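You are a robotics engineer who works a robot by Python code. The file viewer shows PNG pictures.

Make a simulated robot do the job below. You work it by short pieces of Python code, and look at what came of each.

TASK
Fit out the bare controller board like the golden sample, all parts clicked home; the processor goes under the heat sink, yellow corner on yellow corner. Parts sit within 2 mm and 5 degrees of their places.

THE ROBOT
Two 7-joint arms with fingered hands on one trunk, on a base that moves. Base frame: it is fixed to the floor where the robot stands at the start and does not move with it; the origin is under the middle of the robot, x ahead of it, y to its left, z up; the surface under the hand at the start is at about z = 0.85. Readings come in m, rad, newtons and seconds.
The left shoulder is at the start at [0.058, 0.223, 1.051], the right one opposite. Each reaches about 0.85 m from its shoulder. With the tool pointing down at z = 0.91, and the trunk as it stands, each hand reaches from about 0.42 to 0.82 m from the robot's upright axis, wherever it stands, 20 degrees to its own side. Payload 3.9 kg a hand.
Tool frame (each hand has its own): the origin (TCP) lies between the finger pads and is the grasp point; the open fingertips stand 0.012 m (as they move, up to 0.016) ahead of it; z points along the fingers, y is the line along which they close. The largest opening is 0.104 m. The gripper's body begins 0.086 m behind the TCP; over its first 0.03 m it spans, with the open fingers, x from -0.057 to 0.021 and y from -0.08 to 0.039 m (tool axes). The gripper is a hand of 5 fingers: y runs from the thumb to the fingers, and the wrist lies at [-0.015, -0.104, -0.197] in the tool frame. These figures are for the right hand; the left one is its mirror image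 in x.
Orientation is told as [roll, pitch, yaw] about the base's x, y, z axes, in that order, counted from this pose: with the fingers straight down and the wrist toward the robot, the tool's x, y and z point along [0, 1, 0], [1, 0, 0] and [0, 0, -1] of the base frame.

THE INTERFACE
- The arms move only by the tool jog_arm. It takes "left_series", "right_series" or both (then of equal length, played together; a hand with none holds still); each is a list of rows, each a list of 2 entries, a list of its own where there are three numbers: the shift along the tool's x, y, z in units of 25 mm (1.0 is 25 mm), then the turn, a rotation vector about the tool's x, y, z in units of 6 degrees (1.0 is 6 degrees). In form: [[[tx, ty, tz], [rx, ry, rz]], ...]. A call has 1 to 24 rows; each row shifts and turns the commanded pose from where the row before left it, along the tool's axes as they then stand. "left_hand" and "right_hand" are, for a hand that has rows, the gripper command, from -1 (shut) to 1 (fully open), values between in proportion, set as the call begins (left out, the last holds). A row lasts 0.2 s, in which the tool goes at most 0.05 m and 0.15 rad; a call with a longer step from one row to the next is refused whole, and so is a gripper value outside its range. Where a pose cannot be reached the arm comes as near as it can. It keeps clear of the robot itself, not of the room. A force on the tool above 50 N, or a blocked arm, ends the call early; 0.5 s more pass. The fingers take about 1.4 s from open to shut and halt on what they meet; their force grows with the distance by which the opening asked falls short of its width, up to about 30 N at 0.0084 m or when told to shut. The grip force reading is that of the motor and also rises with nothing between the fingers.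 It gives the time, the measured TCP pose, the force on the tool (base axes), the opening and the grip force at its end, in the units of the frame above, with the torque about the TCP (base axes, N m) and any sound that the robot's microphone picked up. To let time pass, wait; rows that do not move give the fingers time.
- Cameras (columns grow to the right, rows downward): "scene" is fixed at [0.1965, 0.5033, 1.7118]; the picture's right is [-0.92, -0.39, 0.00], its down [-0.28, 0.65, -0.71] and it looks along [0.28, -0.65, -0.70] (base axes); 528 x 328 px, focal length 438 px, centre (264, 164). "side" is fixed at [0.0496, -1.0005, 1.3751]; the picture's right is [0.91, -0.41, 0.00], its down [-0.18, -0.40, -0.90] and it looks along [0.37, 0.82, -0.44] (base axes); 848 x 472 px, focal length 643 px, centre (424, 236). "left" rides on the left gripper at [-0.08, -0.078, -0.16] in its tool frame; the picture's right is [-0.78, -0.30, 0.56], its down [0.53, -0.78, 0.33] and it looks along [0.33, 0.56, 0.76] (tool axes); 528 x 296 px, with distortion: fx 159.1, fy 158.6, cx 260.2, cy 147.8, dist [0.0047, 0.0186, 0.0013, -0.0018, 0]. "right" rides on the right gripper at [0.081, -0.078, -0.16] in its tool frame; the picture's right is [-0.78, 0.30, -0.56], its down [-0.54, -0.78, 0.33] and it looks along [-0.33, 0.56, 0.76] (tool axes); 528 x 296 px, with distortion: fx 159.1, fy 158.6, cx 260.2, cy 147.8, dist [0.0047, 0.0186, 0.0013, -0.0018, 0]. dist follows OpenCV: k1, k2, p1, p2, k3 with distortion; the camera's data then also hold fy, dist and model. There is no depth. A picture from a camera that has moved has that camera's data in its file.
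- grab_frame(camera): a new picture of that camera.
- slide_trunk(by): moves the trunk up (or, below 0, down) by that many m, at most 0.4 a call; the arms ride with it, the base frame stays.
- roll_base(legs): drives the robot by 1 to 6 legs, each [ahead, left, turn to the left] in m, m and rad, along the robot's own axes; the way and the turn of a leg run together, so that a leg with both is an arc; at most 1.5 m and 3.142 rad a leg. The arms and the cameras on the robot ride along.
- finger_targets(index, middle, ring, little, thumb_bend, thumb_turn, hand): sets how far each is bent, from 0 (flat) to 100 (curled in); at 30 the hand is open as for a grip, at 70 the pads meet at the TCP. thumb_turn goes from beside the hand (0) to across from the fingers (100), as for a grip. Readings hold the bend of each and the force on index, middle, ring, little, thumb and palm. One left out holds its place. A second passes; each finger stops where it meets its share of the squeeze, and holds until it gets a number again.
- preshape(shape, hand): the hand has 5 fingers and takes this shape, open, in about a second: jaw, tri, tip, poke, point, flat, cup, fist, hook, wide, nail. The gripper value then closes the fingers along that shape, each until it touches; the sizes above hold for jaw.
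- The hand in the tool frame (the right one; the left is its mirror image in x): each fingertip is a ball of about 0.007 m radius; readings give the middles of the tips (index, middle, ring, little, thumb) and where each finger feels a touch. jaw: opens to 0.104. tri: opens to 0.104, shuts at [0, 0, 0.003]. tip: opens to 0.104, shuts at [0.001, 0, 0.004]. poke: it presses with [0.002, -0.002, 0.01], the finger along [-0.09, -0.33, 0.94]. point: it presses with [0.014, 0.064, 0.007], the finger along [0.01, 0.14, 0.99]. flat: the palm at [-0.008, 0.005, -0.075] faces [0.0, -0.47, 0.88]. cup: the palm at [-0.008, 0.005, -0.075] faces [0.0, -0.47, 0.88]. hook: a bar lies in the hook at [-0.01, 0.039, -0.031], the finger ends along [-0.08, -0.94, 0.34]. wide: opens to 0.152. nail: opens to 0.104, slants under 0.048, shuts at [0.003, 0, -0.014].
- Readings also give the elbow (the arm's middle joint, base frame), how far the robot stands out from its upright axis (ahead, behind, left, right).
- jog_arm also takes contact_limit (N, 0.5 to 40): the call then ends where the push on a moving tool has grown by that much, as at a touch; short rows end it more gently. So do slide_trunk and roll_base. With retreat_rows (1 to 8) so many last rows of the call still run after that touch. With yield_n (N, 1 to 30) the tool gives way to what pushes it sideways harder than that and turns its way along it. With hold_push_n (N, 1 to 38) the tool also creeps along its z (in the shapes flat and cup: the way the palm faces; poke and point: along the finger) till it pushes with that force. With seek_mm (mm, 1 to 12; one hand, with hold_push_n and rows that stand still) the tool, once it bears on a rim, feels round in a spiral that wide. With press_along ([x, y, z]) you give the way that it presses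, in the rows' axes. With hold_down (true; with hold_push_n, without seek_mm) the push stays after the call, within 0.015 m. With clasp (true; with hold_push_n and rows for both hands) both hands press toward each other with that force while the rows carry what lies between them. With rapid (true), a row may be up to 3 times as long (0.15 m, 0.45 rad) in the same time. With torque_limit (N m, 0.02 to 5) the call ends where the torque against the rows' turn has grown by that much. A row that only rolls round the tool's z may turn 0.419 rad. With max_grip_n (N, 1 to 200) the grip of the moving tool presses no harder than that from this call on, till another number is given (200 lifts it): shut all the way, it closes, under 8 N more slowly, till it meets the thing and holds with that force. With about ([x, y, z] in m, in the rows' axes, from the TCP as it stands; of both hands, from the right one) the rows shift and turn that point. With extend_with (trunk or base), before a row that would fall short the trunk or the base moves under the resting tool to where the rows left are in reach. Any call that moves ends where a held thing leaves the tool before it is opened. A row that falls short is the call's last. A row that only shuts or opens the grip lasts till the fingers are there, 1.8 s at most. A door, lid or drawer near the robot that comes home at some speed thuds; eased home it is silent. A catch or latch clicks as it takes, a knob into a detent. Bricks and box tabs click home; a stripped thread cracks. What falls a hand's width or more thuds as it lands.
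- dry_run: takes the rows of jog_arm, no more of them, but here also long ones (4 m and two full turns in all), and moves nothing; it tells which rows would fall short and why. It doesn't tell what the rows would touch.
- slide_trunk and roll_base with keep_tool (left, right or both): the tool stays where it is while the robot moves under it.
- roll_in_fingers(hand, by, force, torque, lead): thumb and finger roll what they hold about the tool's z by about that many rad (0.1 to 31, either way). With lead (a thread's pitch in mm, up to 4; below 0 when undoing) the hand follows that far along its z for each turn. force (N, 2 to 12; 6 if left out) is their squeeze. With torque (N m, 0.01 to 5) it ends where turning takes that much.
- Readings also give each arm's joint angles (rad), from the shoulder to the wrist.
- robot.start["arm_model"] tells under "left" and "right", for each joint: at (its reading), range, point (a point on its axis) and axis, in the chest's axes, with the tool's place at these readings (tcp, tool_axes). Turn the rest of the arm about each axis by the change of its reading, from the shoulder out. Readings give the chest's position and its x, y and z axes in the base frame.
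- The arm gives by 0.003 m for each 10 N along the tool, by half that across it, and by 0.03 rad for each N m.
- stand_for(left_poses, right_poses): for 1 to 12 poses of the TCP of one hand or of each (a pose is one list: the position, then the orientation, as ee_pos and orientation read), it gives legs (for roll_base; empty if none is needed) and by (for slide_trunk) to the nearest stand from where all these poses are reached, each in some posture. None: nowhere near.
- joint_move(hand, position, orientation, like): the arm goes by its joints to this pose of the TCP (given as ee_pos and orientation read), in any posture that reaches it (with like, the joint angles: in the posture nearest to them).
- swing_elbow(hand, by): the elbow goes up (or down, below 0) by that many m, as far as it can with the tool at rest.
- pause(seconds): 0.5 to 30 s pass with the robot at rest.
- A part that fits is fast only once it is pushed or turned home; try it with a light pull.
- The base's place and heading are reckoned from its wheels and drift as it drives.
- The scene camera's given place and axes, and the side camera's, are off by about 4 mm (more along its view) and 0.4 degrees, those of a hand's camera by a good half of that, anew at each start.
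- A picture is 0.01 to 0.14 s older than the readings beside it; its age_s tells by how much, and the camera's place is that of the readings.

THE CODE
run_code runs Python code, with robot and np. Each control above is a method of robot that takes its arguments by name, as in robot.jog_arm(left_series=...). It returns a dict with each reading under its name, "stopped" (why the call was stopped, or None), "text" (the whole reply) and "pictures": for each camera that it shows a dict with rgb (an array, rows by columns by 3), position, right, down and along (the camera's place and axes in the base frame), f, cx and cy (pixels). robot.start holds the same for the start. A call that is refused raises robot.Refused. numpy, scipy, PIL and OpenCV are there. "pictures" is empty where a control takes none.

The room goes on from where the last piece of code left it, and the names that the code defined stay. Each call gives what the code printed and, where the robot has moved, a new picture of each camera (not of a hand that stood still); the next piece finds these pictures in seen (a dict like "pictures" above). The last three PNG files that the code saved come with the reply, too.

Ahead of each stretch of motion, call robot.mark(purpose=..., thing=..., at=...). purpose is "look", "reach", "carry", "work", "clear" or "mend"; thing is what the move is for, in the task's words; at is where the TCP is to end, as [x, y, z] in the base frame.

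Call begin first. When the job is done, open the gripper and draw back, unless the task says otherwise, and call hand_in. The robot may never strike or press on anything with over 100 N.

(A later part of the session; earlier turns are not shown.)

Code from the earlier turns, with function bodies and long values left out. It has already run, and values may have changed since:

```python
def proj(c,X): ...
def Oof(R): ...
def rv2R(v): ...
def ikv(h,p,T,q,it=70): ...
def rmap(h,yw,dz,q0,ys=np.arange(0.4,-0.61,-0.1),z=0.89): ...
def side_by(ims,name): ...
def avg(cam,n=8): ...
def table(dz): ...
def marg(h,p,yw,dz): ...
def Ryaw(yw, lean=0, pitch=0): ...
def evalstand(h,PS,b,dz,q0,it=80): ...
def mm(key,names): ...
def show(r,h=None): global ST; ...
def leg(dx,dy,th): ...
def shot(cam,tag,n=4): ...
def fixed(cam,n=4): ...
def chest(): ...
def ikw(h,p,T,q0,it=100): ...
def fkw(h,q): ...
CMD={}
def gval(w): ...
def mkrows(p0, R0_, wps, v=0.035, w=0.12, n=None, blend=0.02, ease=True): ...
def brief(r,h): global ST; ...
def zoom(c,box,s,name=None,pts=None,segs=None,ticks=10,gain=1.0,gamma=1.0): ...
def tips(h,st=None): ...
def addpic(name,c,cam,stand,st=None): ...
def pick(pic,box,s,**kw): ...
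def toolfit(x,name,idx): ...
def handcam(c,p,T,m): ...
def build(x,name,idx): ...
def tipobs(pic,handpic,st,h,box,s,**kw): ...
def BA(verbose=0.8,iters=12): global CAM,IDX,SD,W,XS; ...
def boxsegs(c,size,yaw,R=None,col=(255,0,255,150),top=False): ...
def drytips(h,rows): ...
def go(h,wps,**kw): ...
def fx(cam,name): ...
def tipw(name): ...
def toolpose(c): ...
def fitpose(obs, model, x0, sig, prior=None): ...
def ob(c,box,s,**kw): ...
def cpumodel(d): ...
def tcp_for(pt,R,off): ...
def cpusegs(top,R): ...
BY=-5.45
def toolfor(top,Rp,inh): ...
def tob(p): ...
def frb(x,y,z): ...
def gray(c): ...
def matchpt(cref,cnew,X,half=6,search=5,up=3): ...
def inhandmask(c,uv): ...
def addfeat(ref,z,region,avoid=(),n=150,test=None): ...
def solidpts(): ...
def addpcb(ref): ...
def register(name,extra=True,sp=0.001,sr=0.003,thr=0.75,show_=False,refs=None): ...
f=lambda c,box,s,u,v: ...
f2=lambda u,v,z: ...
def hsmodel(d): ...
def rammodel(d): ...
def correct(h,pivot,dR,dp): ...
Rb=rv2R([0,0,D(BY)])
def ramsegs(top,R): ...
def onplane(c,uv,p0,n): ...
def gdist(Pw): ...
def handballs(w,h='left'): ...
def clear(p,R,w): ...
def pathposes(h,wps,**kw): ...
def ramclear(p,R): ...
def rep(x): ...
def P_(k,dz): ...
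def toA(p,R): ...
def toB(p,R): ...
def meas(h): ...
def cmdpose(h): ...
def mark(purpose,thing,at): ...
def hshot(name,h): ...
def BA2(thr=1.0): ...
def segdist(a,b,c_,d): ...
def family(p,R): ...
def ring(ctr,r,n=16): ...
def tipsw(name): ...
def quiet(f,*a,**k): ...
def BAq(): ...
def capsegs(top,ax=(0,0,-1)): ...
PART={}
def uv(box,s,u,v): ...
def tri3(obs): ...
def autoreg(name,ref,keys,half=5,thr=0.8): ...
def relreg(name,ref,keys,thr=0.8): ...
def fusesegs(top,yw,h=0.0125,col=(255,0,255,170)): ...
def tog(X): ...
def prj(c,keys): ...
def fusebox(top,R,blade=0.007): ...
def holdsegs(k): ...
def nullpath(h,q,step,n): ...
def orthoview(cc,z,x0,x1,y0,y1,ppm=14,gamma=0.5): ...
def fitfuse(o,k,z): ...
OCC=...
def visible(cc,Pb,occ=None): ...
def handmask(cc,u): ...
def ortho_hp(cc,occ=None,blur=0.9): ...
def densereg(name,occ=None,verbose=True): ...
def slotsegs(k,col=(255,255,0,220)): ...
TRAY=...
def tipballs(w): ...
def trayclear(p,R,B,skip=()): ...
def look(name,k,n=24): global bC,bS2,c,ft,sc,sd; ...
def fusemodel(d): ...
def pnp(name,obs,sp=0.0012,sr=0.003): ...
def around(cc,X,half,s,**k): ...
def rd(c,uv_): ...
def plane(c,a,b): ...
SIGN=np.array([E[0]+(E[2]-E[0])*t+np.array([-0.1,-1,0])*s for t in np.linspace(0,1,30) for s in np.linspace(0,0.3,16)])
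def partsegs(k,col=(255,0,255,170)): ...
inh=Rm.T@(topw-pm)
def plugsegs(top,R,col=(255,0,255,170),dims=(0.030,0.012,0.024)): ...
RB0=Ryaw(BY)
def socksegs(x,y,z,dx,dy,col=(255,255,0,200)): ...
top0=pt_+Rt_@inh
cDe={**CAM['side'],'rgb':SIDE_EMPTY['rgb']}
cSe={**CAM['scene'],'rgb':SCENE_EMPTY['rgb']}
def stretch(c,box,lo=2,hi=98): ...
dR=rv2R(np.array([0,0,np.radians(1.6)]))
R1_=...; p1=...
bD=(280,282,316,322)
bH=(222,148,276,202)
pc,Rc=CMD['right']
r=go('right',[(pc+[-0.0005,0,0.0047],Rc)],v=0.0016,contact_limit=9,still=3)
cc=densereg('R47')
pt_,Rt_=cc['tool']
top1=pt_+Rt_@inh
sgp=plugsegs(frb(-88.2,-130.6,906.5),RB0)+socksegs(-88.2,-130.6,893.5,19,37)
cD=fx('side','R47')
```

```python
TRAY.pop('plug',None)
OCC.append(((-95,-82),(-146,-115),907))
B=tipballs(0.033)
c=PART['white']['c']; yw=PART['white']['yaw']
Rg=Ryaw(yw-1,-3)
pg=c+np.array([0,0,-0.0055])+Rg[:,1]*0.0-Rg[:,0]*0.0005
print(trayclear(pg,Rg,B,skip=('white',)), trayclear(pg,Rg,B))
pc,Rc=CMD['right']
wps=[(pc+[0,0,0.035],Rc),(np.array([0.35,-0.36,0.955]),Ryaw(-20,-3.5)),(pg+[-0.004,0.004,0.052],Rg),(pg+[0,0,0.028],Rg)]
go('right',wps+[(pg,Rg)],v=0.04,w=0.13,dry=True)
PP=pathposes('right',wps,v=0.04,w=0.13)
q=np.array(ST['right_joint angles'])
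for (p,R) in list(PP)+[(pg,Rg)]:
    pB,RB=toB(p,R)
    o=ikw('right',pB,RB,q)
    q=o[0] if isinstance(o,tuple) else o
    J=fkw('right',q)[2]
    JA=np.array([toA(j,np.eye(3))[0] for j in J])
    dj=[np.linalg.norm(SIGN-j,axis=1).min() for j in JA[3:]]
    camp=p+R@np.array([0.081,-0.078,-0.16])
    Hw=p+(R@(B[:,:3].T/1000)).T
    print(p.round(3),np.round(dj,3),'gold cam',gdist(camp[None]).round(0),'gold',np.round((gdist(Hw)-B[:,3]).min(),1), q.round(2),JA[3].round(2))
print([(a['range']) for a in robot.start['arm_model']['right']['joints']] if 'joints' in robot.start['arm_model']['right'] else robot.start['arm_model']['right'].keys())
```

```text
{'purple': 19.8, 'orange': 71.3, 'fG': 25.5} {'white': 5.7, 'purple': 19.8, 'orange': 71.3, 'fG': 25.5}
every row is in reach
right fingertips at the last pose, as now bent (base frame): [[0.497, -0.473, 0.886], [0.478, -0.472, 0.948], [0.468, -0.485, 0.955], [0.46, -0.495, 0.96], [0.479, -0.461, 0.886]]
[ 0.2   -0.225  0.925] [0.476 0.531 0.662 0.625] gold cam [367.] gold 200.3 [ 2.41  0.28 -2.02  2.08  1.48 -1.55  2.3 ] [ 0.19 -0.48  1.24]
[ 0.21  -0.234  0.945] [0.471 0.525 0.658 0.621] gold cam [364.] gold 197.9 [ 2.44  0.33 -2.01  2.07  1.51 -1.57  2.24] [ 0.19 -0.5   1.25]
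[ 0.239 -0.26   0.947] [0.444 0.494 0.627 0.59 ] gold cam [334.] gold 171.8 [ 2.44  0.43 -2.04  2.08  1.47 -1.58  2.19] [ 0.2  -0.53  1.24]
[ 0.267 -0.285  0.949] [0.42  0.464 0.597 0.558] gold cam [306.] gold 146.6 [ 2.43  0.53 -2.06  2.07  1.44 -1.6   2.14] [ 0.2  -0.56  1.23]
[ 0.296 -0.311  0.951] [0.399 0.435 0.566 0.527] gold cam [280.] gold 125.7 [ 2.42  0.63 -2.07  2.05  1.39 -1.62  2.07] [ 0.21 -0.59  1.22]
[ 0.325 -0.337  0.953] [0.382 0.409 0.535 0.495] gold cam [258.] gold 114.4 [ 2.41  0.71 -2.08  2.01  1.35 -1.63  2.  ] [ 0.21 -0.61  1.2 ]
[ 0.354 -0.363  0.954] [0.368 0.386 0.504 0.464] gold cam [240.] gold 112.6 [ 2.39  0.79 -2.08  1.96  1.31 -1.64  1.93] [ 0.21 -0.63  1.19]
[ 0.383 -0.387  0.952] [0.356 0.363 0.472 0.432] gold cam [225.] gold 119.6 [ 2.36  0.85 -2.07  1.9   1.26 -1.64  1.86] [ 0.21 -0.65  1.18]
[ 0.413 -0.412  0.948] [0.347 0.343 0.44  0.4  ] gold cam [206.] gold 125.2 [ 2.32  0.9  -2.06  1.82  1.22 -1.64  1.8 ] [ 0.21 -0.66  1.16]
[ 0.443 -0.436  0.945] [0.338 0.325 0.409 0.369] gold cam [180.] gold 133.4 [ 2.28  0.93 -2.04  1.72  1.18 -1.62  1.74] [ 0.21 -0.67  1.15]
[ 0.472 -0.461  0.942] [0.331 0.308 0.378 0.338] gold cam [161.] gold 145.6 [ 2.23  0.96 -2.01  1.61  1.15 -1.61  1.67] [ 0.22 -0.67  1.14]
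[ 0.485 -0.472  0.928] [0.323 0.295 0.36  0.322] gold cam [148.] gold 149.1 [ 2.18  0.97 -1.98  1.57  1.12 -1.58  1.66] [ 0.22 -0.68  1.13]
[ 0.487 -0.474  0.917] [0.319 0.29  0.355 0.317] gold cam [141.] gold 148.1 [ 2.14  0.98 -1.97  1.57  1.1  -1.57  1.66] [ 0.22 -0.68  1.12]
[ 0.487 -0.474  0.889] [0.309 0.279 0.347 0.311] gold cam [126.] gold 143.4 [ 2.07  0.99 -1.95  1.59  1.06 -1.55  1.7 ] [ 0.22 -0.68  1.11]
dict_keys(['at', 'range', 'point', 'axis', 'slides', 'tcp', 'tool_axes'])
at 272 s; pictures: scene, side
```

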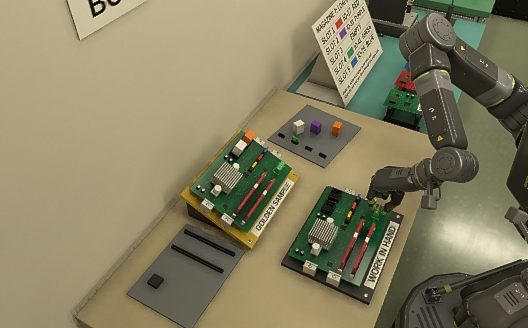

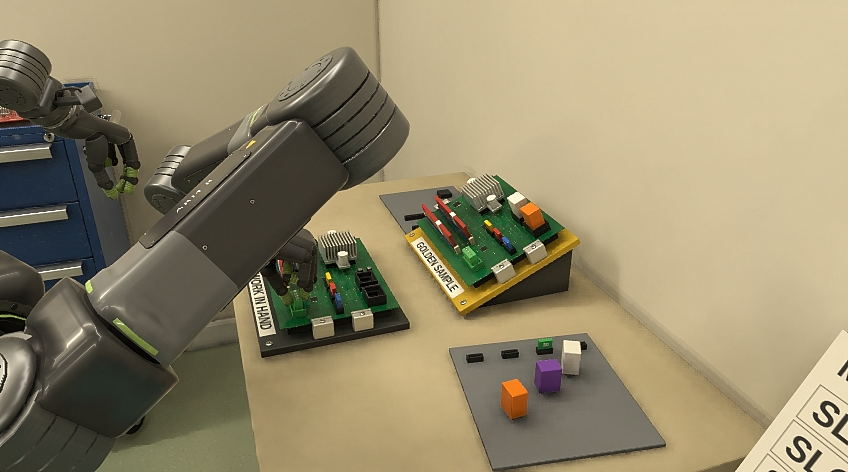

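```python
pc,Rc=CMD['right']
mark('clear','green terminal plug',pc+[0,0,0.03])
r=go('right',[(pc-[0,0,0.002],Rc)],n=2,grip=gval(0.033),still=1)
mark('reach','white relay',pg)
r=go('right',wps,v=0.04,w=0.13,still=1)
hshot('R48','right')
print(meas('right'))
cc=CAM['R48']; tw=tipsw('R48'); print(tw,(tw['i']+tw['t'])/2)
sg=sum([partsegs(k) for k in ['purple','white','orange']],[])
rg=ring(tw['i'],0.0075)+ring(tw['t'],0.0075)
cS=fx('scene','R48')
side_by([around(cS,PART['white']['c'],26,14,segs=sg+rg),around(cS,PART['white']['c'],26,14)],'z2.png')
side_by([around(cc,PART['white']['c'],45,9,segs=sg+rg),around(cc,PART['white']['c'],45,9)],'z1.png')
```

```text
stopped: None | t: 272.6 | ee_pos: [0.1981, -0.2231, 0.907] | orientation: [0.004, -0.077, -0.096] | contact_force: [-0.3, -0.3, 0.2] | moment: [-0.02, -0.01, -0.01] | gripper_width: 0.0314 | gripper_force: 0.1 | bend: [58.0, 98.0, 100.0, 100.0, 58.0, 100.0] | finger forces: [0.0, 0.0, 0.0, 0.0, 0.0, 0.0] | fingertips: [[0.0003, 0.0228, 0.0043], [-0.0083, -0.0049, -0.0543], [-0.0246, -0.0067, -0.0621], [-0.0361, -0.0082, -0.0671], [-0.0003, -0.0242, 0.0033]] | joint angles: [2.337, 0.283, -2.0, 2.079, 1.428, -1.587, 2.328] | right joints allow a turn about the tool's z of: [1.396, -4.887]
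  miss mm [ 1.1 -0.1 -0.3] deg [ 0.26  0.06 -0.27] rows 3
stopped: None | t: 276.4 | ee_pos: [0.4876, -0.4684, 0.9173] | orientation: [-0.004, -0.055, -0.573] | contact_force: [-0.1, 0.7, 0.7] | moment: [-0.01, -0.01, -0.01] | gripper_width: 0.0342 | gripper_force: 0.2 | bend: [57.0, 93.0, 95.0, 96.0, 57.0, 100.0] | finger forces: [0.0, 0.0, 0.0, 0.1, 0.0, 0.0] | fingertips: [[0.0006, 0.0241, 0.0039], [-0.0085, -0.0044, -0.0471], [-0.0254, -0.0071, -0.0552], [-0.0363, -0.0078, -0.0615], [0.0003, -0.0252, 0.003]] | joint angles: [2.274, 0.929, -2.147, 1.573, 1.182, -1.515, 1.702] | right joints allow a turn about the tool's z of: [1.571, -2.793]
  miss mm [ 0.1 -0.3  0.3] deg [-0.27  0.   -0.23] rows 14
(array([ 0.4874, -0.4742,  0.9173]), array([[ 0.5542,  0.8313,  0.0435],
       [ 0.8324, -0.5532, -0.0338],
       [-0.004 ,  0.055 , -0.9985]]))
{'i': array([ 0.5079, -0.487 ,  0.9146]), 't': array([ 0.4667, -0.46  ,  0.9128])} [ 0.4873 -0.4735  0.9137]
at 276 s; pictures: scene, right, side, z2.png, z1.png
```

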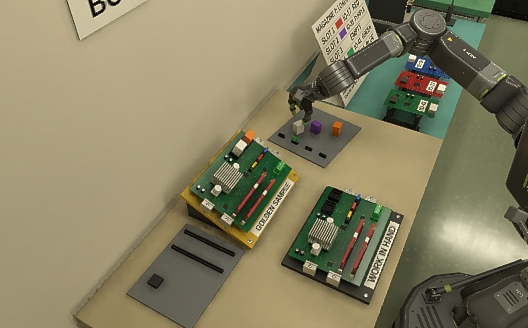

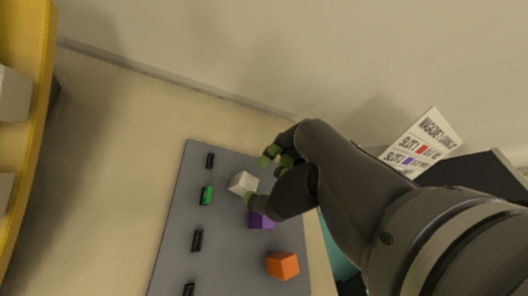

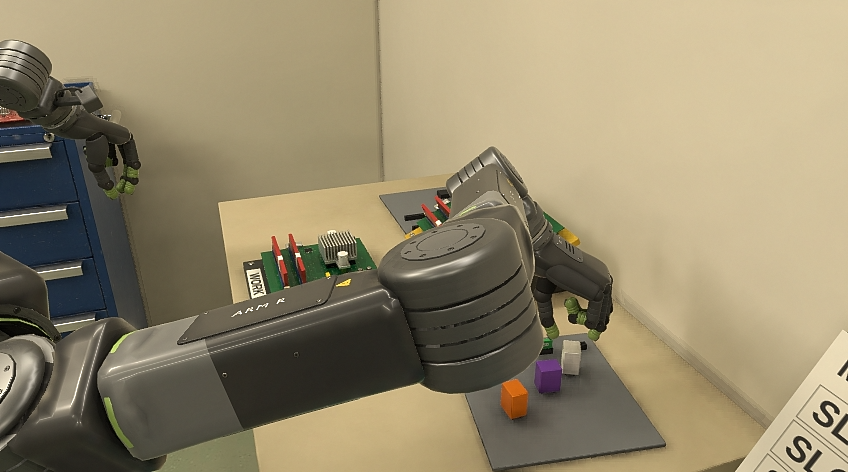

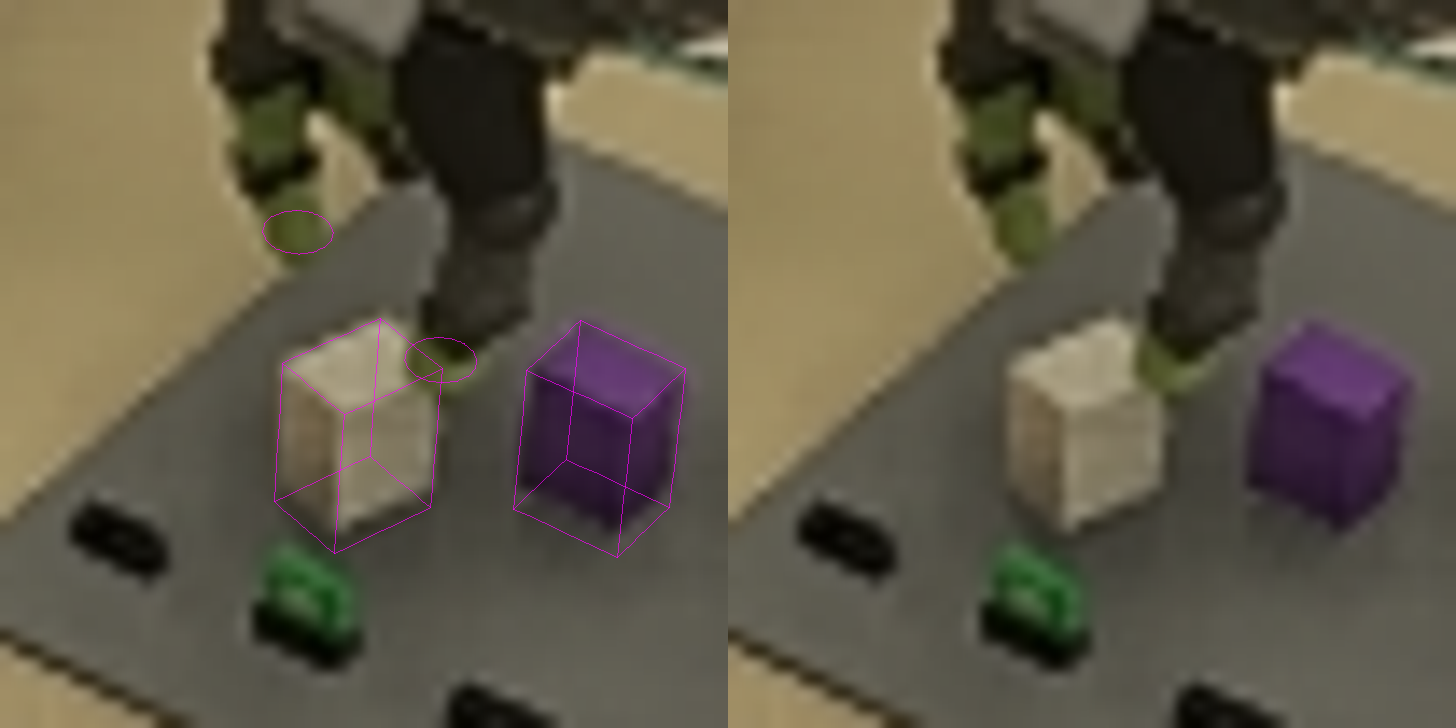

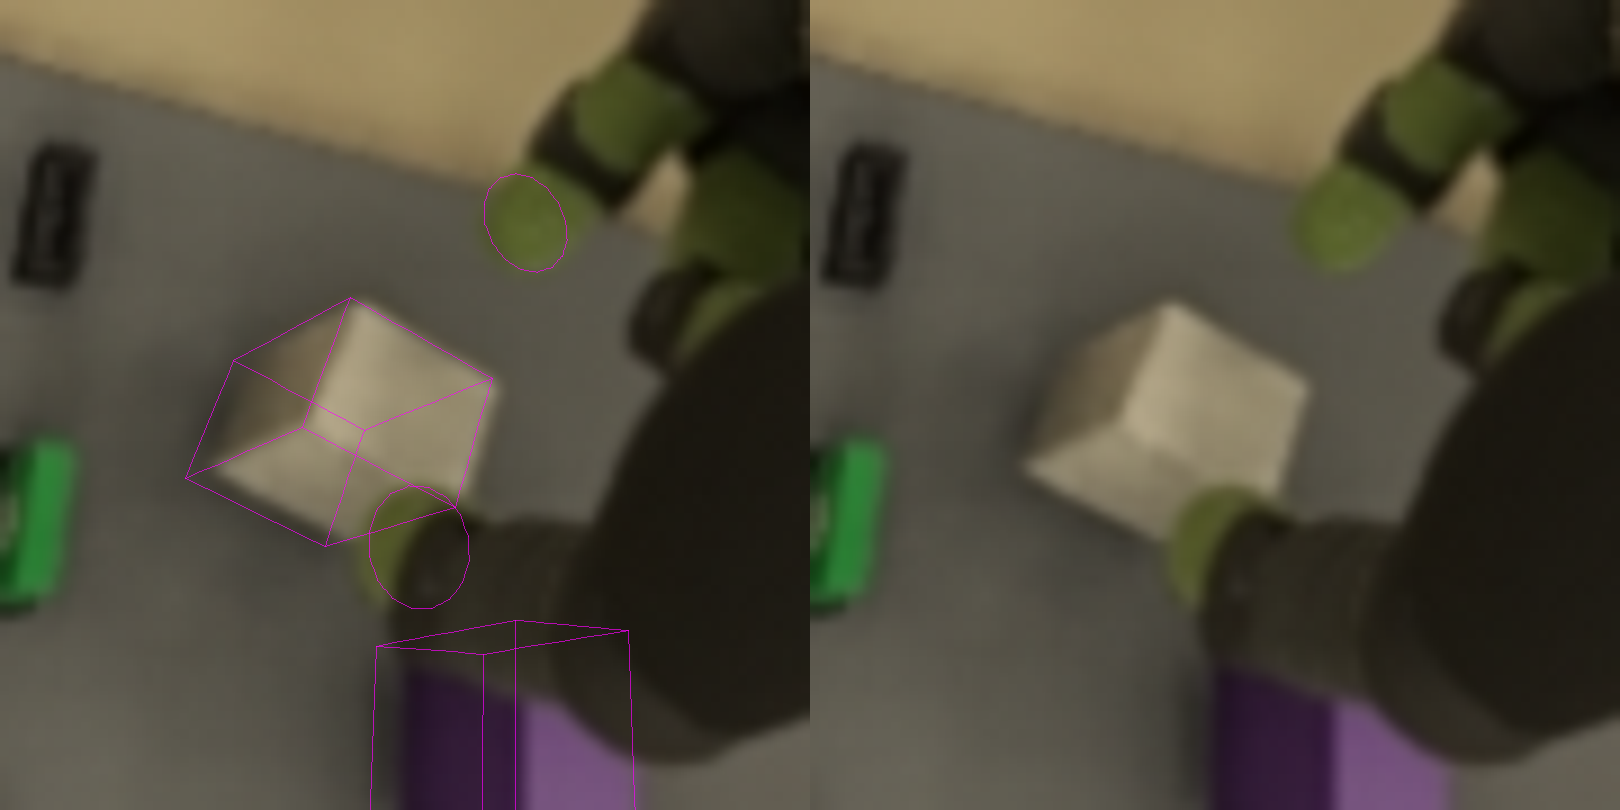

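```python
pg=pg-Rg[:,0]*0.0005
r=go('right',[(pg,Rg)],v=0.009,contact_limit=4)
print(meas('right')[0],pg)
if r['stopped'] is None:
    pc,Rc=CMD['right']
    r=go('right',[(pc,Rc)],n=1,grip=-1,still=4,max_grip_n=7)
hshot('R49','right')
print(meas('right'))
cc=CAM['R49']; tw=tipsw('R49'); print(tw,(tw['i']+tw['t'])/2)
rg=ring(tw['i'],0.0075)+ring(tw['t'],0.0075)
cD=fx('side','R49')
side_by([around(cD,PART['white']['c'],34,12,segs=sg+rg),around(cD,PART['white']['c'],34,12)],'z2.png')
side_by([around(cc,PART['white']['c'],40,10,segs=sg+rg),around(cc,PART['white']['c'],40,10)],'z1.png')
```

```text
stopped: None | t: 278.0 | ee_pos: [0.4896, -0.4681, 0.8894] | orientation: [-0.005, -0.05, -0.571] | contact_force: [-0.9, 0.1, 0.5] | moment: [0.0, 0.0, 0.01] | gripper_width: 0.0342 | gripper_force: 0.1 | bend: [57.0, 93.0, 95.0, 96.0, 57.0, 100.0] | finger forces: [0.0, 0.0, 0.1, 0.0, 0.1, 0.1] | fingertips: [[0.0006, 0.0241, 0.0039], [-0.0085, -0.0044, -0.0471], [-0.0254, -0.0071, -0.0552], [-0.0363, -0.0078, -0.0615], [0.0003, -0.0252, 0.003]] | joint angles: [2.218, 0.934, -2.15, 1.581, 1.148, -1.478, 1.742] | right joints allow a turn about the tool's z of: [1.571, -2.793]
  miss mm [2.4 0.4 0.4] deg [-0.16  0.27 -0.11] rows 6
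[ 0.4894 -0.4739  0.8894] [ 0.487  -0.4743  0.889 ]
stopped: None | t: 280.1 | ee_pos: [0.4895, -0.4681, 0.8891] | orientation: [-0.005, -0.05, -0.571] | contact_force: [0.1, -1.1, -0.7] | mean force: [-0.05, 0.12, -0.07] | moment: [-0.05, 0.01, -0.03] | gripper_width: 0.0188 | gripper_force: 7.2 | bend: [63.0, 100.0, 100.0, 100.0, 63.0, 100.0] | finger forces: [6.0, 0.0, 0.0, 0.1, 6.0, 0.0] | fingertips: [[0.0005, 0.0149, 0.0043], [-0.0091, -0.0034, -0.057], [-0.0249, -0.0063, -0.0638], [-0.035, -0.0064, -0.0706], [0.0002, -0.0158, 0.0024]] | touch: [[0.0005, 0.0116, 0.0034], -, -, -, [0.0004, -0.0102, 0.0028]] | joint angles: [2.218, 0.935, -2.15, 1.583, 1.147, -1.478, 1.742] | right joints allow a turn about the tool's z of: [1.571, -2.793]
  miss mm [2.3 0.4 0.1] deg [-0.16  0.27 -0.11] rows 5
(array([ 0.4893, -0.4739,  0.8891]), array([[ 0.5525,  0.8326,  0.0389],
       [ 0.8335, -0.5516, -0.0318],
       [-0.005 ,  0.05  , -0.9987]]))
{'i': array([ 0.5009, -0.4821,  0.8855]), 't': array([ 0.4751, -0.4653,  0.8858])} [ 0.488  -0.4737  0.8857]
at 280 s; pictures: scene, right, side, z2.png, z1.png
```

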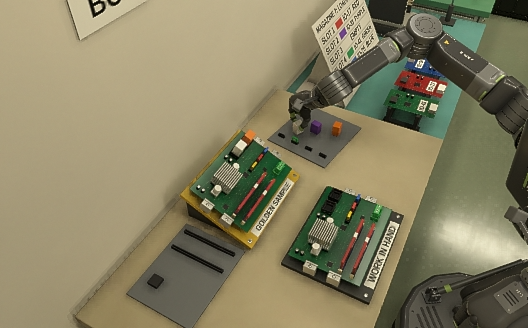

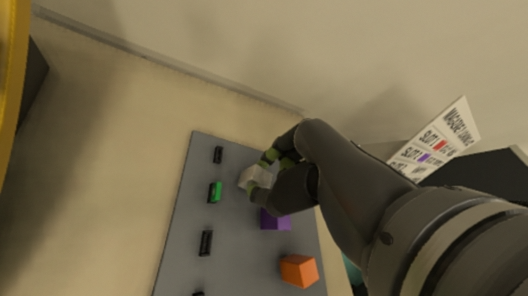

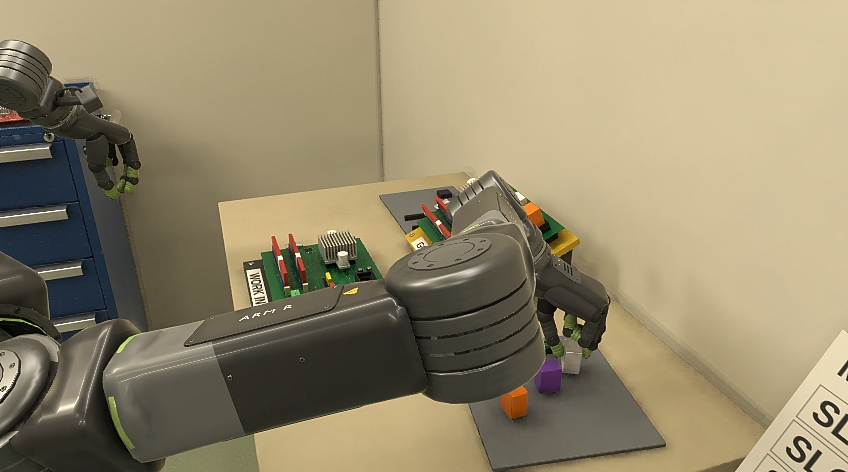

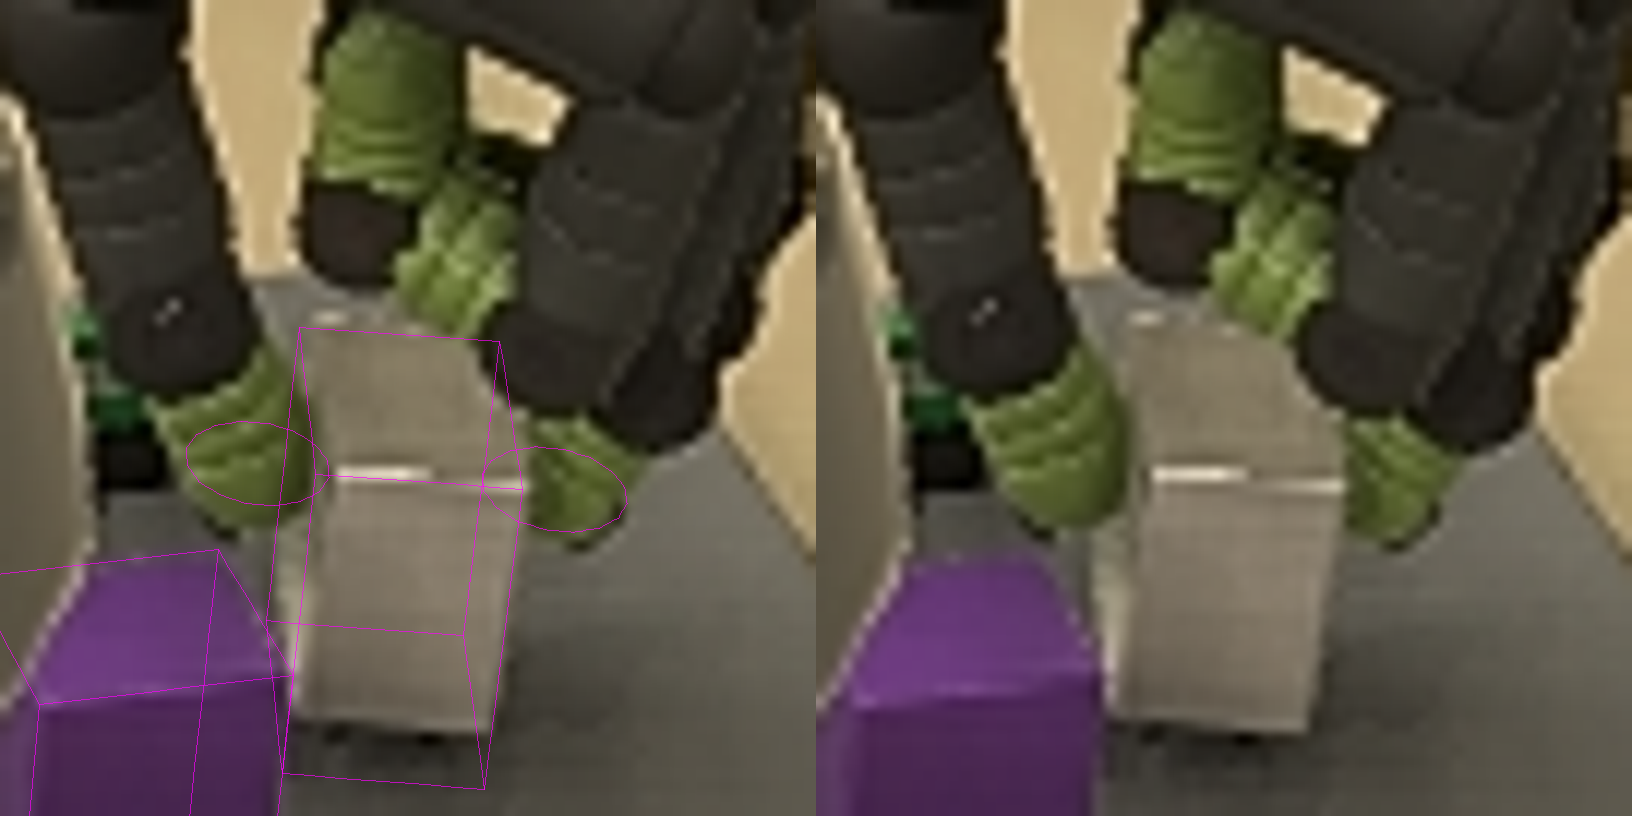

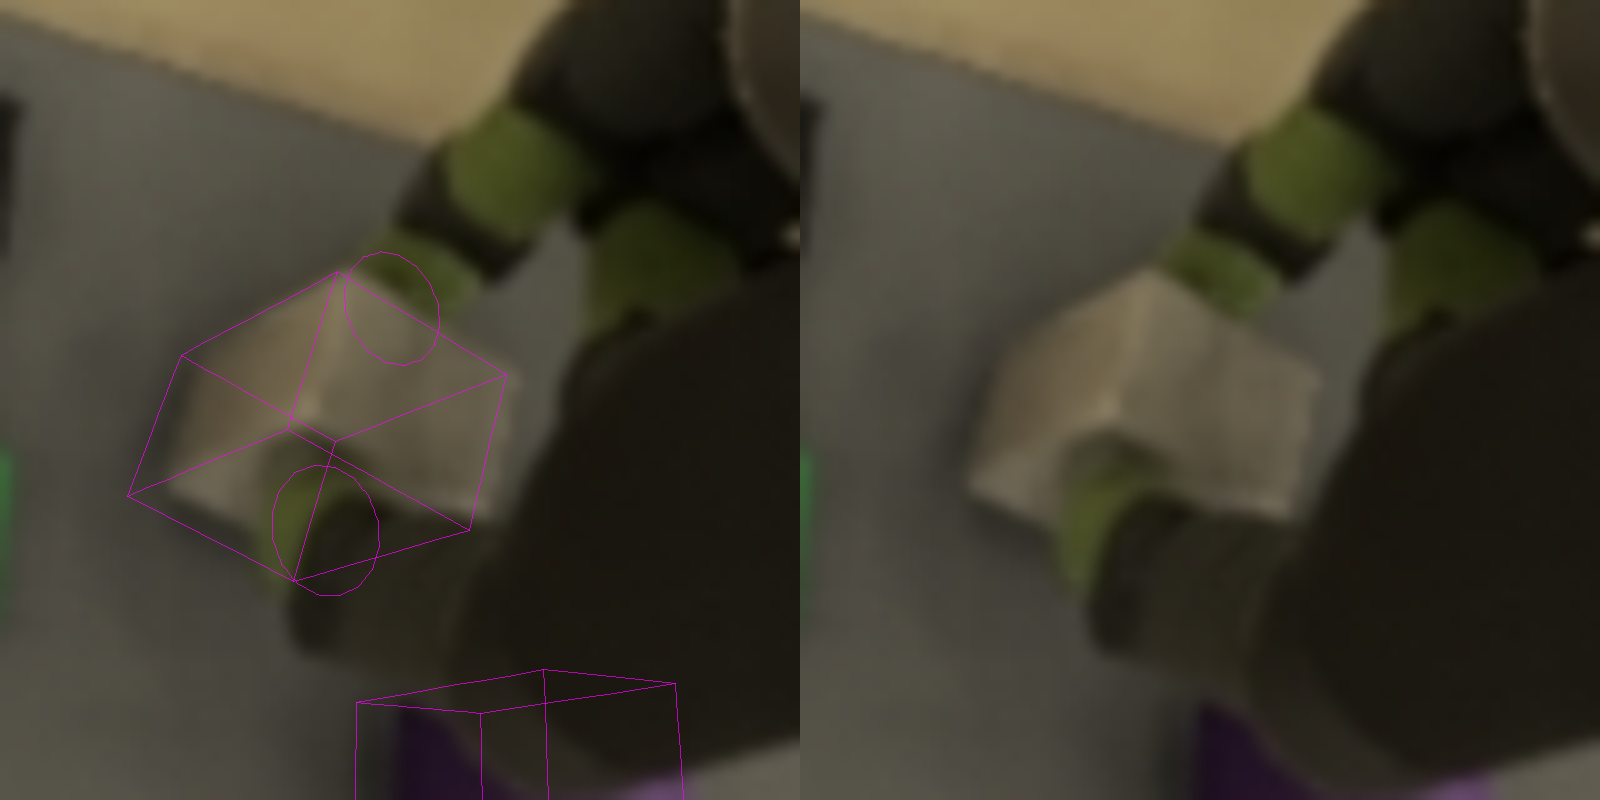

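```python
pc,Rc=CMD['right']; pm,Rm=meas('right')
inh=Rm.T@(PART['white']['c']-pm)+np.array([-0.0005,0.0010,-0.0003]); print(inh*1000)
Rhov=Ryaw(BY-1.0,-3)
phov=frb(22.1,-94.8,941)-Rhov@inh
wps=[(pc+[0,0,0.062],Rc),(np.array([0.395,-0.335,0.968]),Ryaw(-19,-3)),(phov+[0.004,-0.008,0.024],Rhov),(phov,Rhov)]
PP=pathposes('right',wps,v=0.034,w=0.12)
B=tipballs(0.02)
print([int((gdist(p+(R@(B[:,:3].T/1000)).T)-B[:,3]).min()) for p,R in PP],[int(gdist((p+R@np.array([0.081,-0.078,-0.16]))[None])[0]) for p,R in PP])
mark('carry','white relay',phov-[0,0,0.018])
r=go('right',[(pc+[0,0,0.014],Rc)],v=0.006,contact_limit=6,grip=-1,max_grip_n=15)
if r['stopped'] is None and r['right_gripper_width']>0.014:
    r=go('right',wps,v=0.034,w=0.12,still=1)
    hshot('R50','right')
    cc=densereg('R50'); pt_,Rt_=cc['tool']; top0=pt_+Rt_@inh; print(tob(top0))
```

```text
[-1.1143 -0.4437 -5.8036]
[147, 153, 151, 133, 118, 104, 90, 80, 77, 86, 96, 99, 98, 96] [132, 149, 164, 173, 187, 207, 216, 224, 234, 247, 262, 277, 275, 271]
stopped: None | t: 281.4 | ee_pos: [0.4904, -0.4675, 0.902] | orientation: [-0.005, -0.05, -0.571] | contact_force: [-0.6, 0.3, 0.4] | moment: [0.02, 0.01, -0.01] | gripper_width: 0.0167 | gripper_force: 14.7 | bend: [64.0, 100.0, 100.0, 100.0, 64.0, 100.0] | finger forces: [14.0, 0.1, 0.0, 0.0, 14.0, 0.1] | fingertips: [[-0.0006, 0.0146, 0.0043], [-0.0094, -0.0025, -0.058], [-0.0251, -0.0047, -0.0647], [-0.0367, -0.0046, -0.0705], [0.0013, -0.0152, 0.0029]] | touch: [[0.001, 0.0107, 0.003], -, -, -, [0.0014, -0.0104, 0.0028]] | joint angles: [2.238, 0.935, -2.136, 1.576, 1.159, -1.501, 1.717] | right joints allow a turn about the tool's z of: [1.571, -2.793]
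  miss mm [ 3.2  1.  -1. ] deg [-0.16  0.27 -0.11] rows 5
stopped: None | t: 285.3 | ee_pos: [0.3122, -0.1926, 0.935] | orientation: [-0.005, -0.051, -0.097] | contact_force: [0.1, 0.4, -0.3] | moment: [0.02, 0.01, -0.01] | gripper_width: 0.0165 | gripper_force: 14.4 | bend: [64.0, 100.0, 100.0, 100.0, 64.0, 100.0] | finger forces: [14.0, 0.0, 0.1, 0.0, 14.0, 0.0] | fingertips: [[-0.0006, 0.0146, 0.0043], [-0.0094, -0.0025, -0.058], [-0.0251, -0.0047, -0.0647], [-0.0367, -0.0046, -0.0705], [-0.0005, -0.0151, 0.0032]] | touch: [[0.0005, 0.0101, 0.003], -, -, -, [-0.0005, -0.0091, 0.0029]] | joint angles: [2.217, 0.374, -1.932, 1.7, 1.323, -1.567, 1.902] | right joints allow a turn about the tool's z of: [1.745, -3.316]
  miss mm [ 0.5  0.3 -0.2] deg [-0.28  0.11  0.07] rows 15
pnp R50 34 median px 0.41 tool-cmd [0.6 1.6 0.3] mrad [0.2 1.  1.9]
[ 22.5 -93.1 941.3]
at 285 s; pictures: scene, right, side
```

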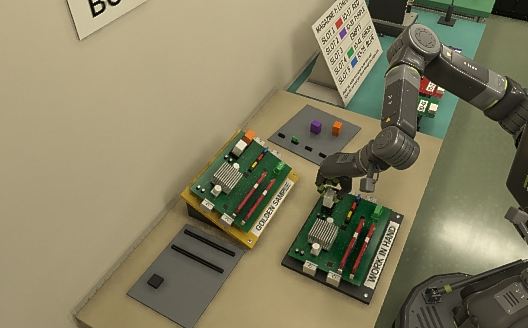

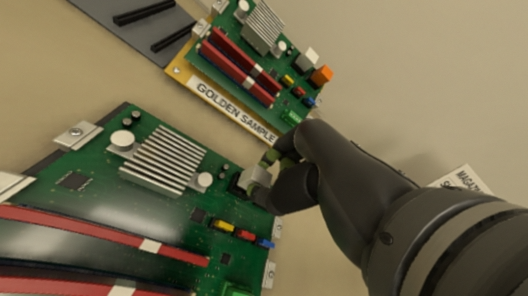

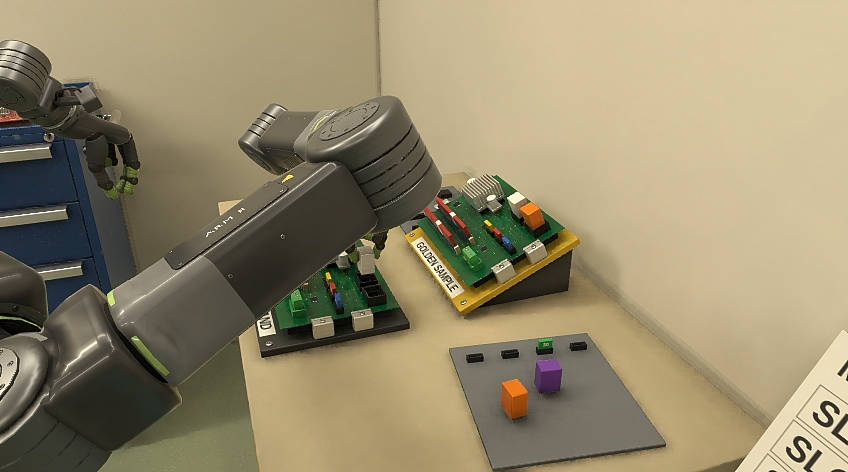

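```python
def relsegs(top,R,col=(255,0,255,170)):
    return boxsegs(top+R[:,2]*0.016,(0.0263,0.0207,0.032),0,R=R,col=col)
sgp=relsegs(top0,RB0)+socksegs(22.1,-94.8,897,27,33)+socksegs(22.0,-139.4,897,27,33)
SIDE_NOW=avg('side',20); SCENE_NOW=avg('scene',20)
cD={**CAM['side'],'rgb':SIDE_NOW['rgb']}; cS={**CAM['scene'],'rgb':SCENE_NOW['rgb']}
bD=(350,238,390,304); bS=(314,180,346,220); bH=(222,150,282,210)
side_by([zoom(cD,bD,14,segs=sgp,gamma=0.6),zoom(cD,bD,14,gamma=0.6),zoom(cDe,bD,14,gamma=0.6)],'z1.png')
side_by([zoom(cS,bS,18,segs=sgp,gamma=0.6),zoom(cS,bS,18,gamma=0.6),zoom(cSe,bS,18,gamma=0.6)],'z2.png')
side_by([zoom(cc,bH,14,segs=sgp,gamma=0.6),zoom(cc,bH,14,gamma=0.6)],'z3.png')
```

```text
at 285 s; pictures: z1.png, z2.png, z3.png
```

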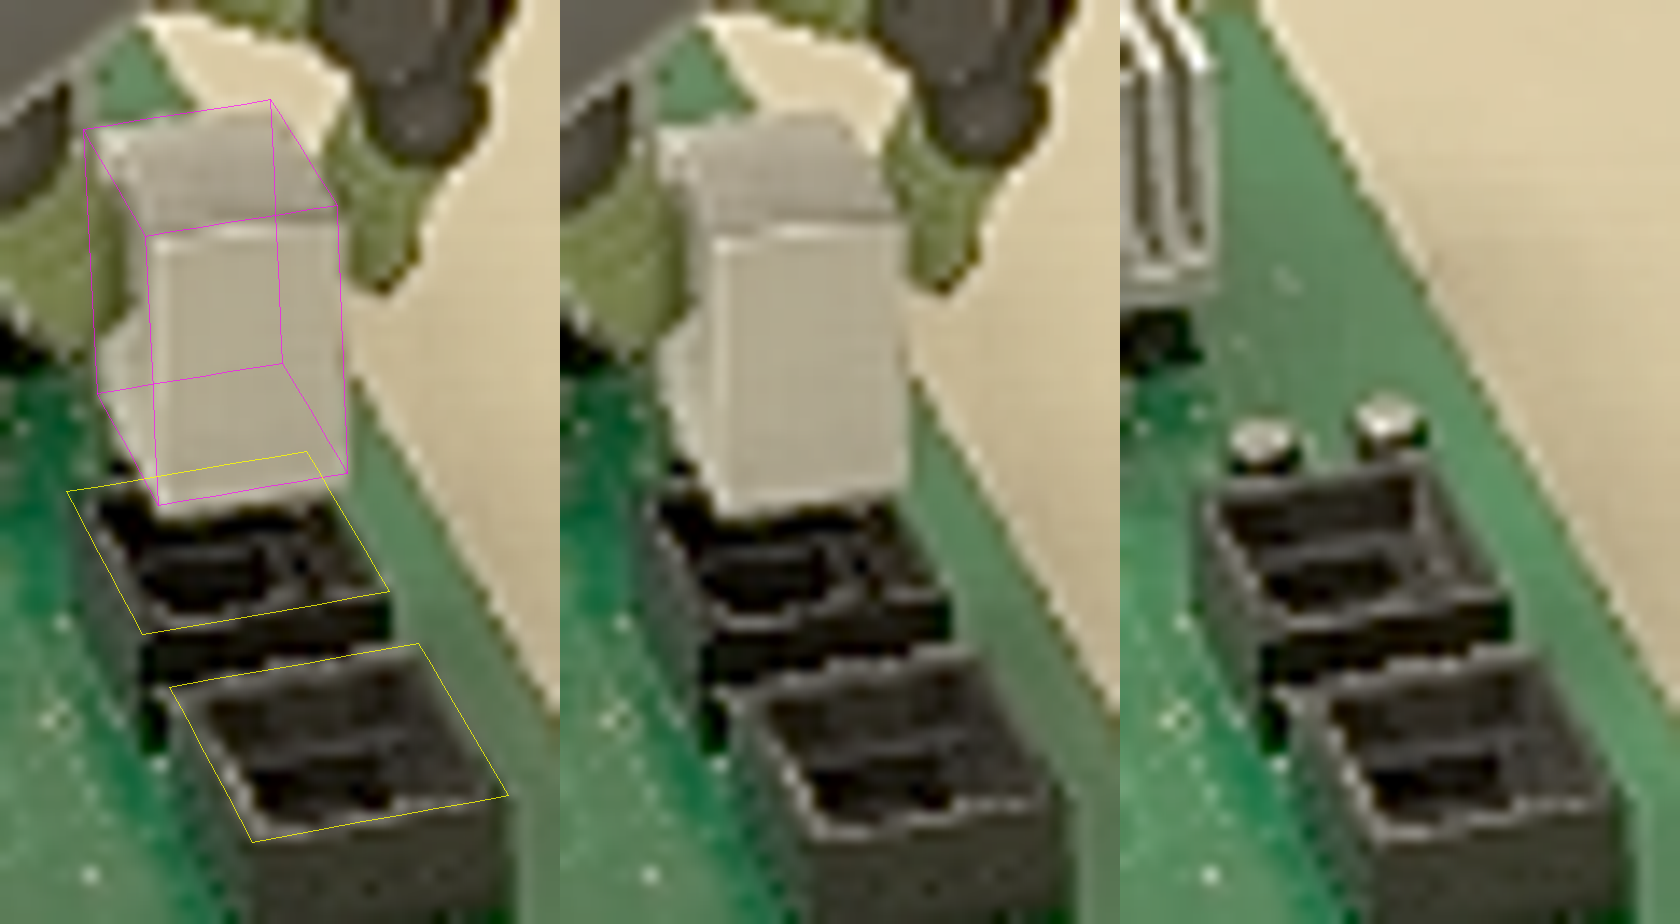

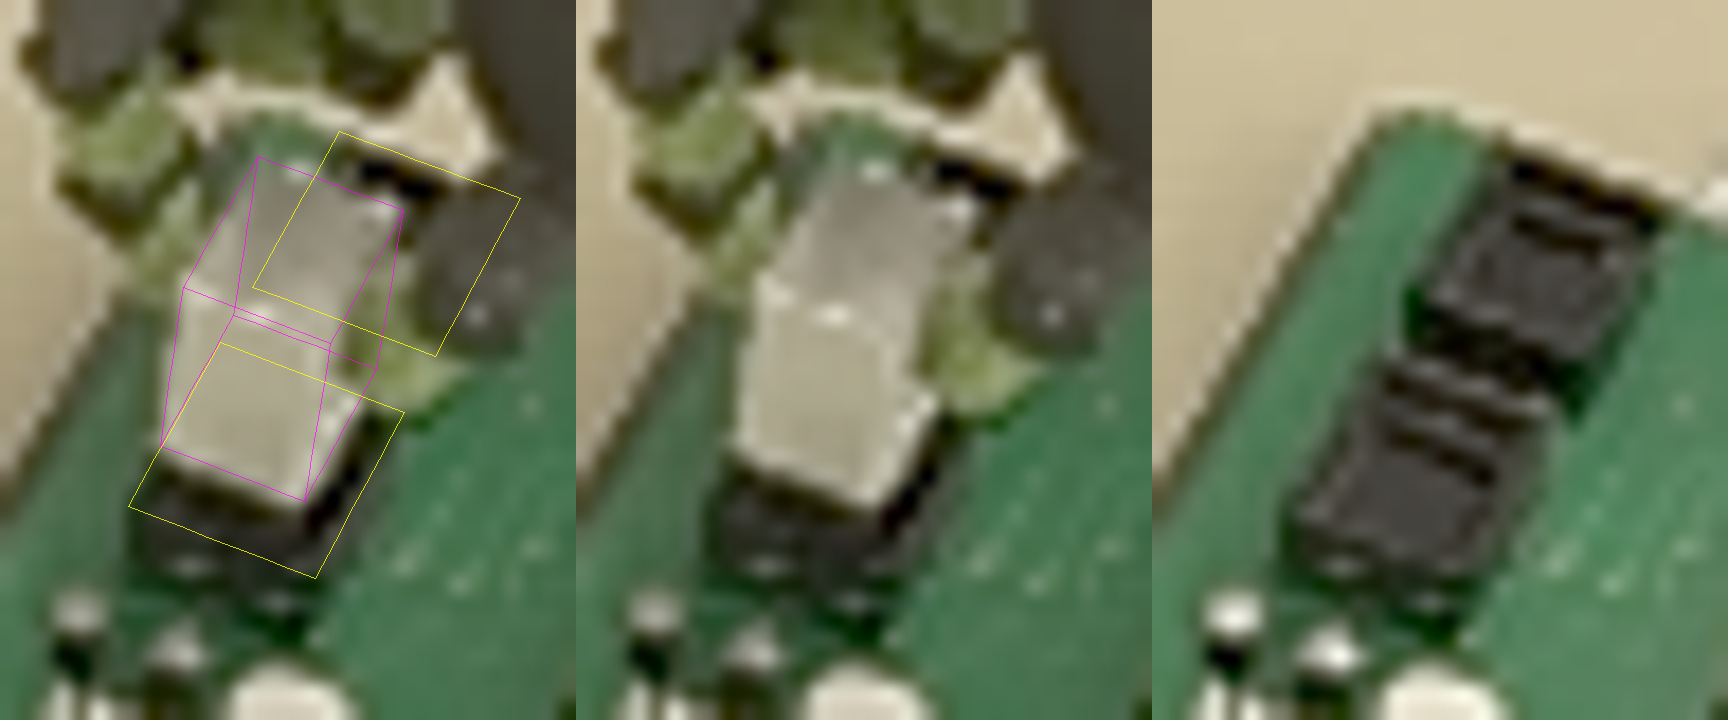

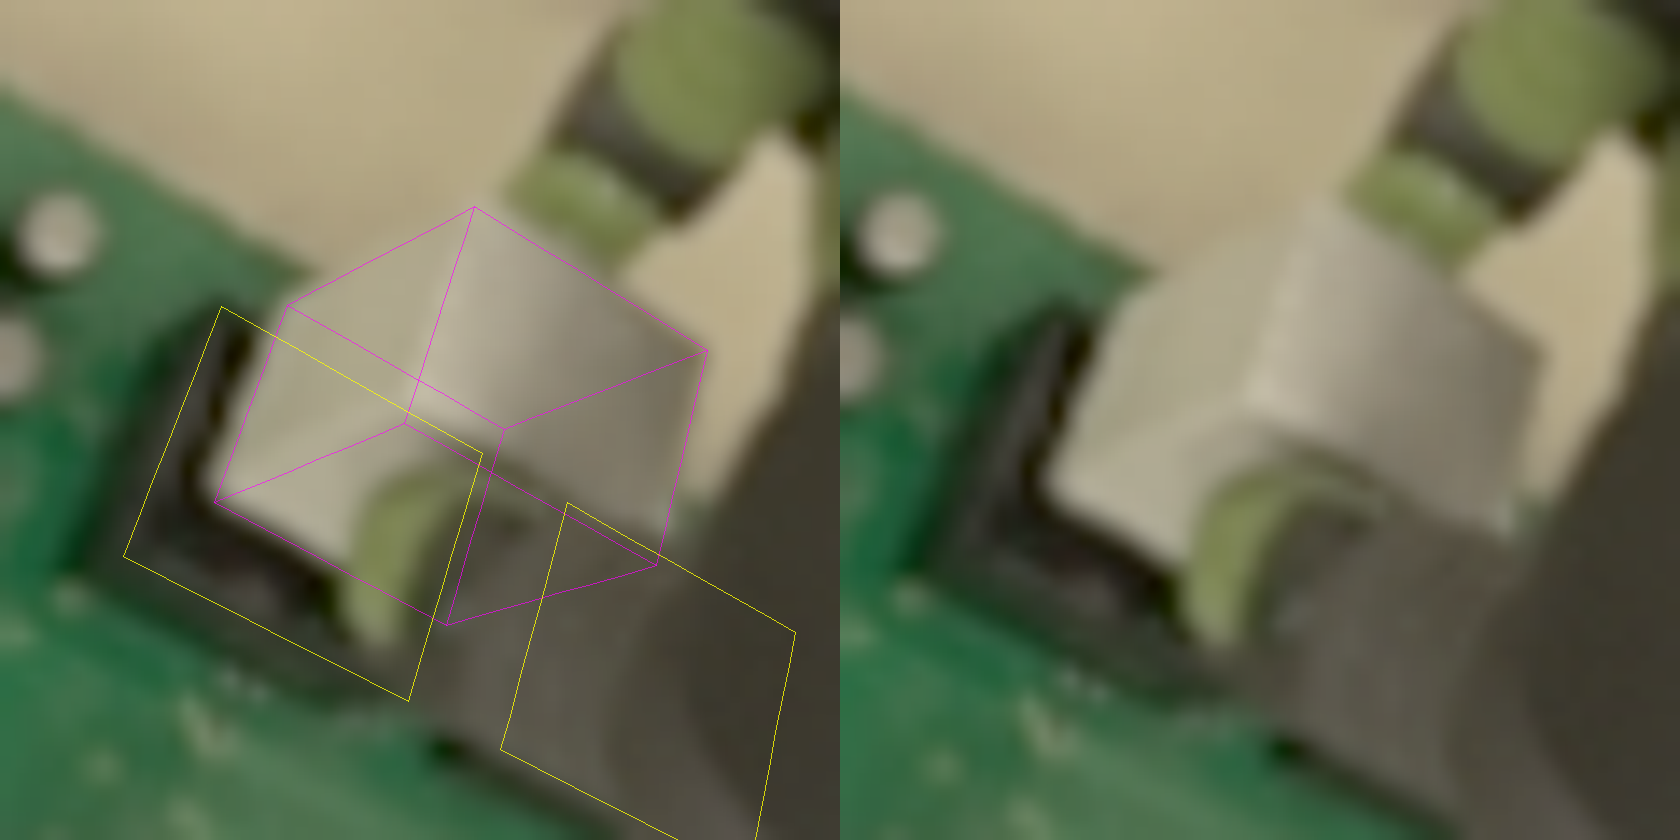

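```python
from scipy.optimize import least_squares
Rbb=np.stack([frb(1000,0,0)-frb(0,0,0),frb(0,1000,0)-frb(0,0,0),[0,0,1]],1)
def fitbox(obs,x0,dims,free_dims=True):
    def pts(x,k):
        R=rv2R(np.radians(x[3:6])); d=x[6:9]
        v=R@np.array([k[0]*d[0]/2,k[1]*d[1]/2,-k[2]*d[2]])+x[:3]
        return frb(*v)
    def res(x):
        o=[]
        for c_,k,u_,sg_ in obs: o+=list((np.array(proj(c_,pts(x,k)))-u_)/sg_)
        o+=list((x[6:9]-dims)/0.7)+list(x[3:6]/8)
        return np.array(o)
    s=least_squares(res,np.r_[x0,0,0,0,dims])
    x=s.x; cov=np.linalg.inv(s.jac.T@s.jac)
    R=rv2R(np.radians(x[3:6]))
    print('top',x[:3].round(2),'rot',x[3:6].round(2),'dims',x[6:9].round(2),'bottom',(x[:3]+R@[0,0,-x[8]]).round(2),'sd',np.sqrt(np.diag(cov))[:6].round(2),'rms',np.sqrt(np.mean(s.fun**2)).round(2))
    return x
def U(box,s,u,v): return np.array([box[0]+u/s,box[1]+v/s])
obsR=[(cD,k,U(bD,14,*u),0.35) for k,u in [((-1,1,0),(95,128)),((1,1,0),(278,108)),((-1,-1,0),(152,235)),((1,-1,0),(345,212)),((-1,-1,1),(162,521)),((1,-1,1),(348,486)),((-1,1,1),(100,400))]]
obsR+=[(cS,k,U(bS,18,*u),0.35) for k,u in [((1,1,0),(181,287)),((-1,1,0),(329,345)),((-1,-1,0),(402,207)),((1,-1,0),(260,155)),((1,1,1),(157,455)),((-1,1,1),(301,511))]]
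obsR+=[(cc,k,U(bH,14,*u),0.5) for k,u in [((1,1,0),(475,200)),((1,-1,0),(705,350)),((-1,1,0),(405,405)),((-1,-1,0),(667,545)),((-1,1,1),(200,495)),((1,1,1),(285,297))]]
xr=fitbox(obsR,tob(top0),np.array([20.5,26.2,33]))
obsS=[(cDe,k,U(bD,14,*u),0.4) for k,u in [((-1,1,0),(76,490)),((1,1,0),(308,456)),((1,-1,0),(390,596)),((-1,-1,0),(143,638))]]
obsS+=[(cSe,k,U(bS,18,*u),0.5) for k,u in [((1,1,0),(130,510)),((-1,1,0),(318,580)),((-1,-1,0),(408,408)),((1,-1,0),(225,342))]]
obsS+=[(cc,k,U(bH,14,*u),0.6) for k,u in [((1,1,0),(218,300)),((-1,1,0),(112,555))]]
xs=fitbox(obsS,np.array([22.1,-94.8,897]),np.array([27,33,15.]))
bH2=(222,165,262,205)
side_by([zoom(stretch(cc,bH2,1,50),bH2,20,segs=socksegs(22.1,-94.8,897,27,33)+socksegs(22.1,-94.8,897,22,28)),zoom(stretch(cc,bH2,1,50),bH2,20)],'z3.png')
bD2=(352,266,390,304)
side_by([zoom(stretch(cDe,bD2,1,55),bD2,22,segs=socksegs(22.1,-94.8,897,27,33)+socksegs(22.0,-139.4,897,27,33)),zoom(stretch(cDe,bD2,1,55),bD2,22)],'z1.png')
```

```text
top [ 23.42 -93.19 940.97] rot [ 0.37  1.03 -0.66] dims [20.38 26.68 33.15] bottom [ 22.82 -92.97 907.82] sd [0.18 0.22 0.23 0.65 0.48 0.58] rms 0.61
top [ 22.24 -94.81 896.66] rot [-0.4  0.4 -0.7] dims [26.88 33.42 15.  ] bottom [ 22.14 -94.91 881.66] sd [0.26 0.42 0.34 1.12 1.33 0.78] rms 0.44
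at 285 s; pictures: z3.png, z1.png
```

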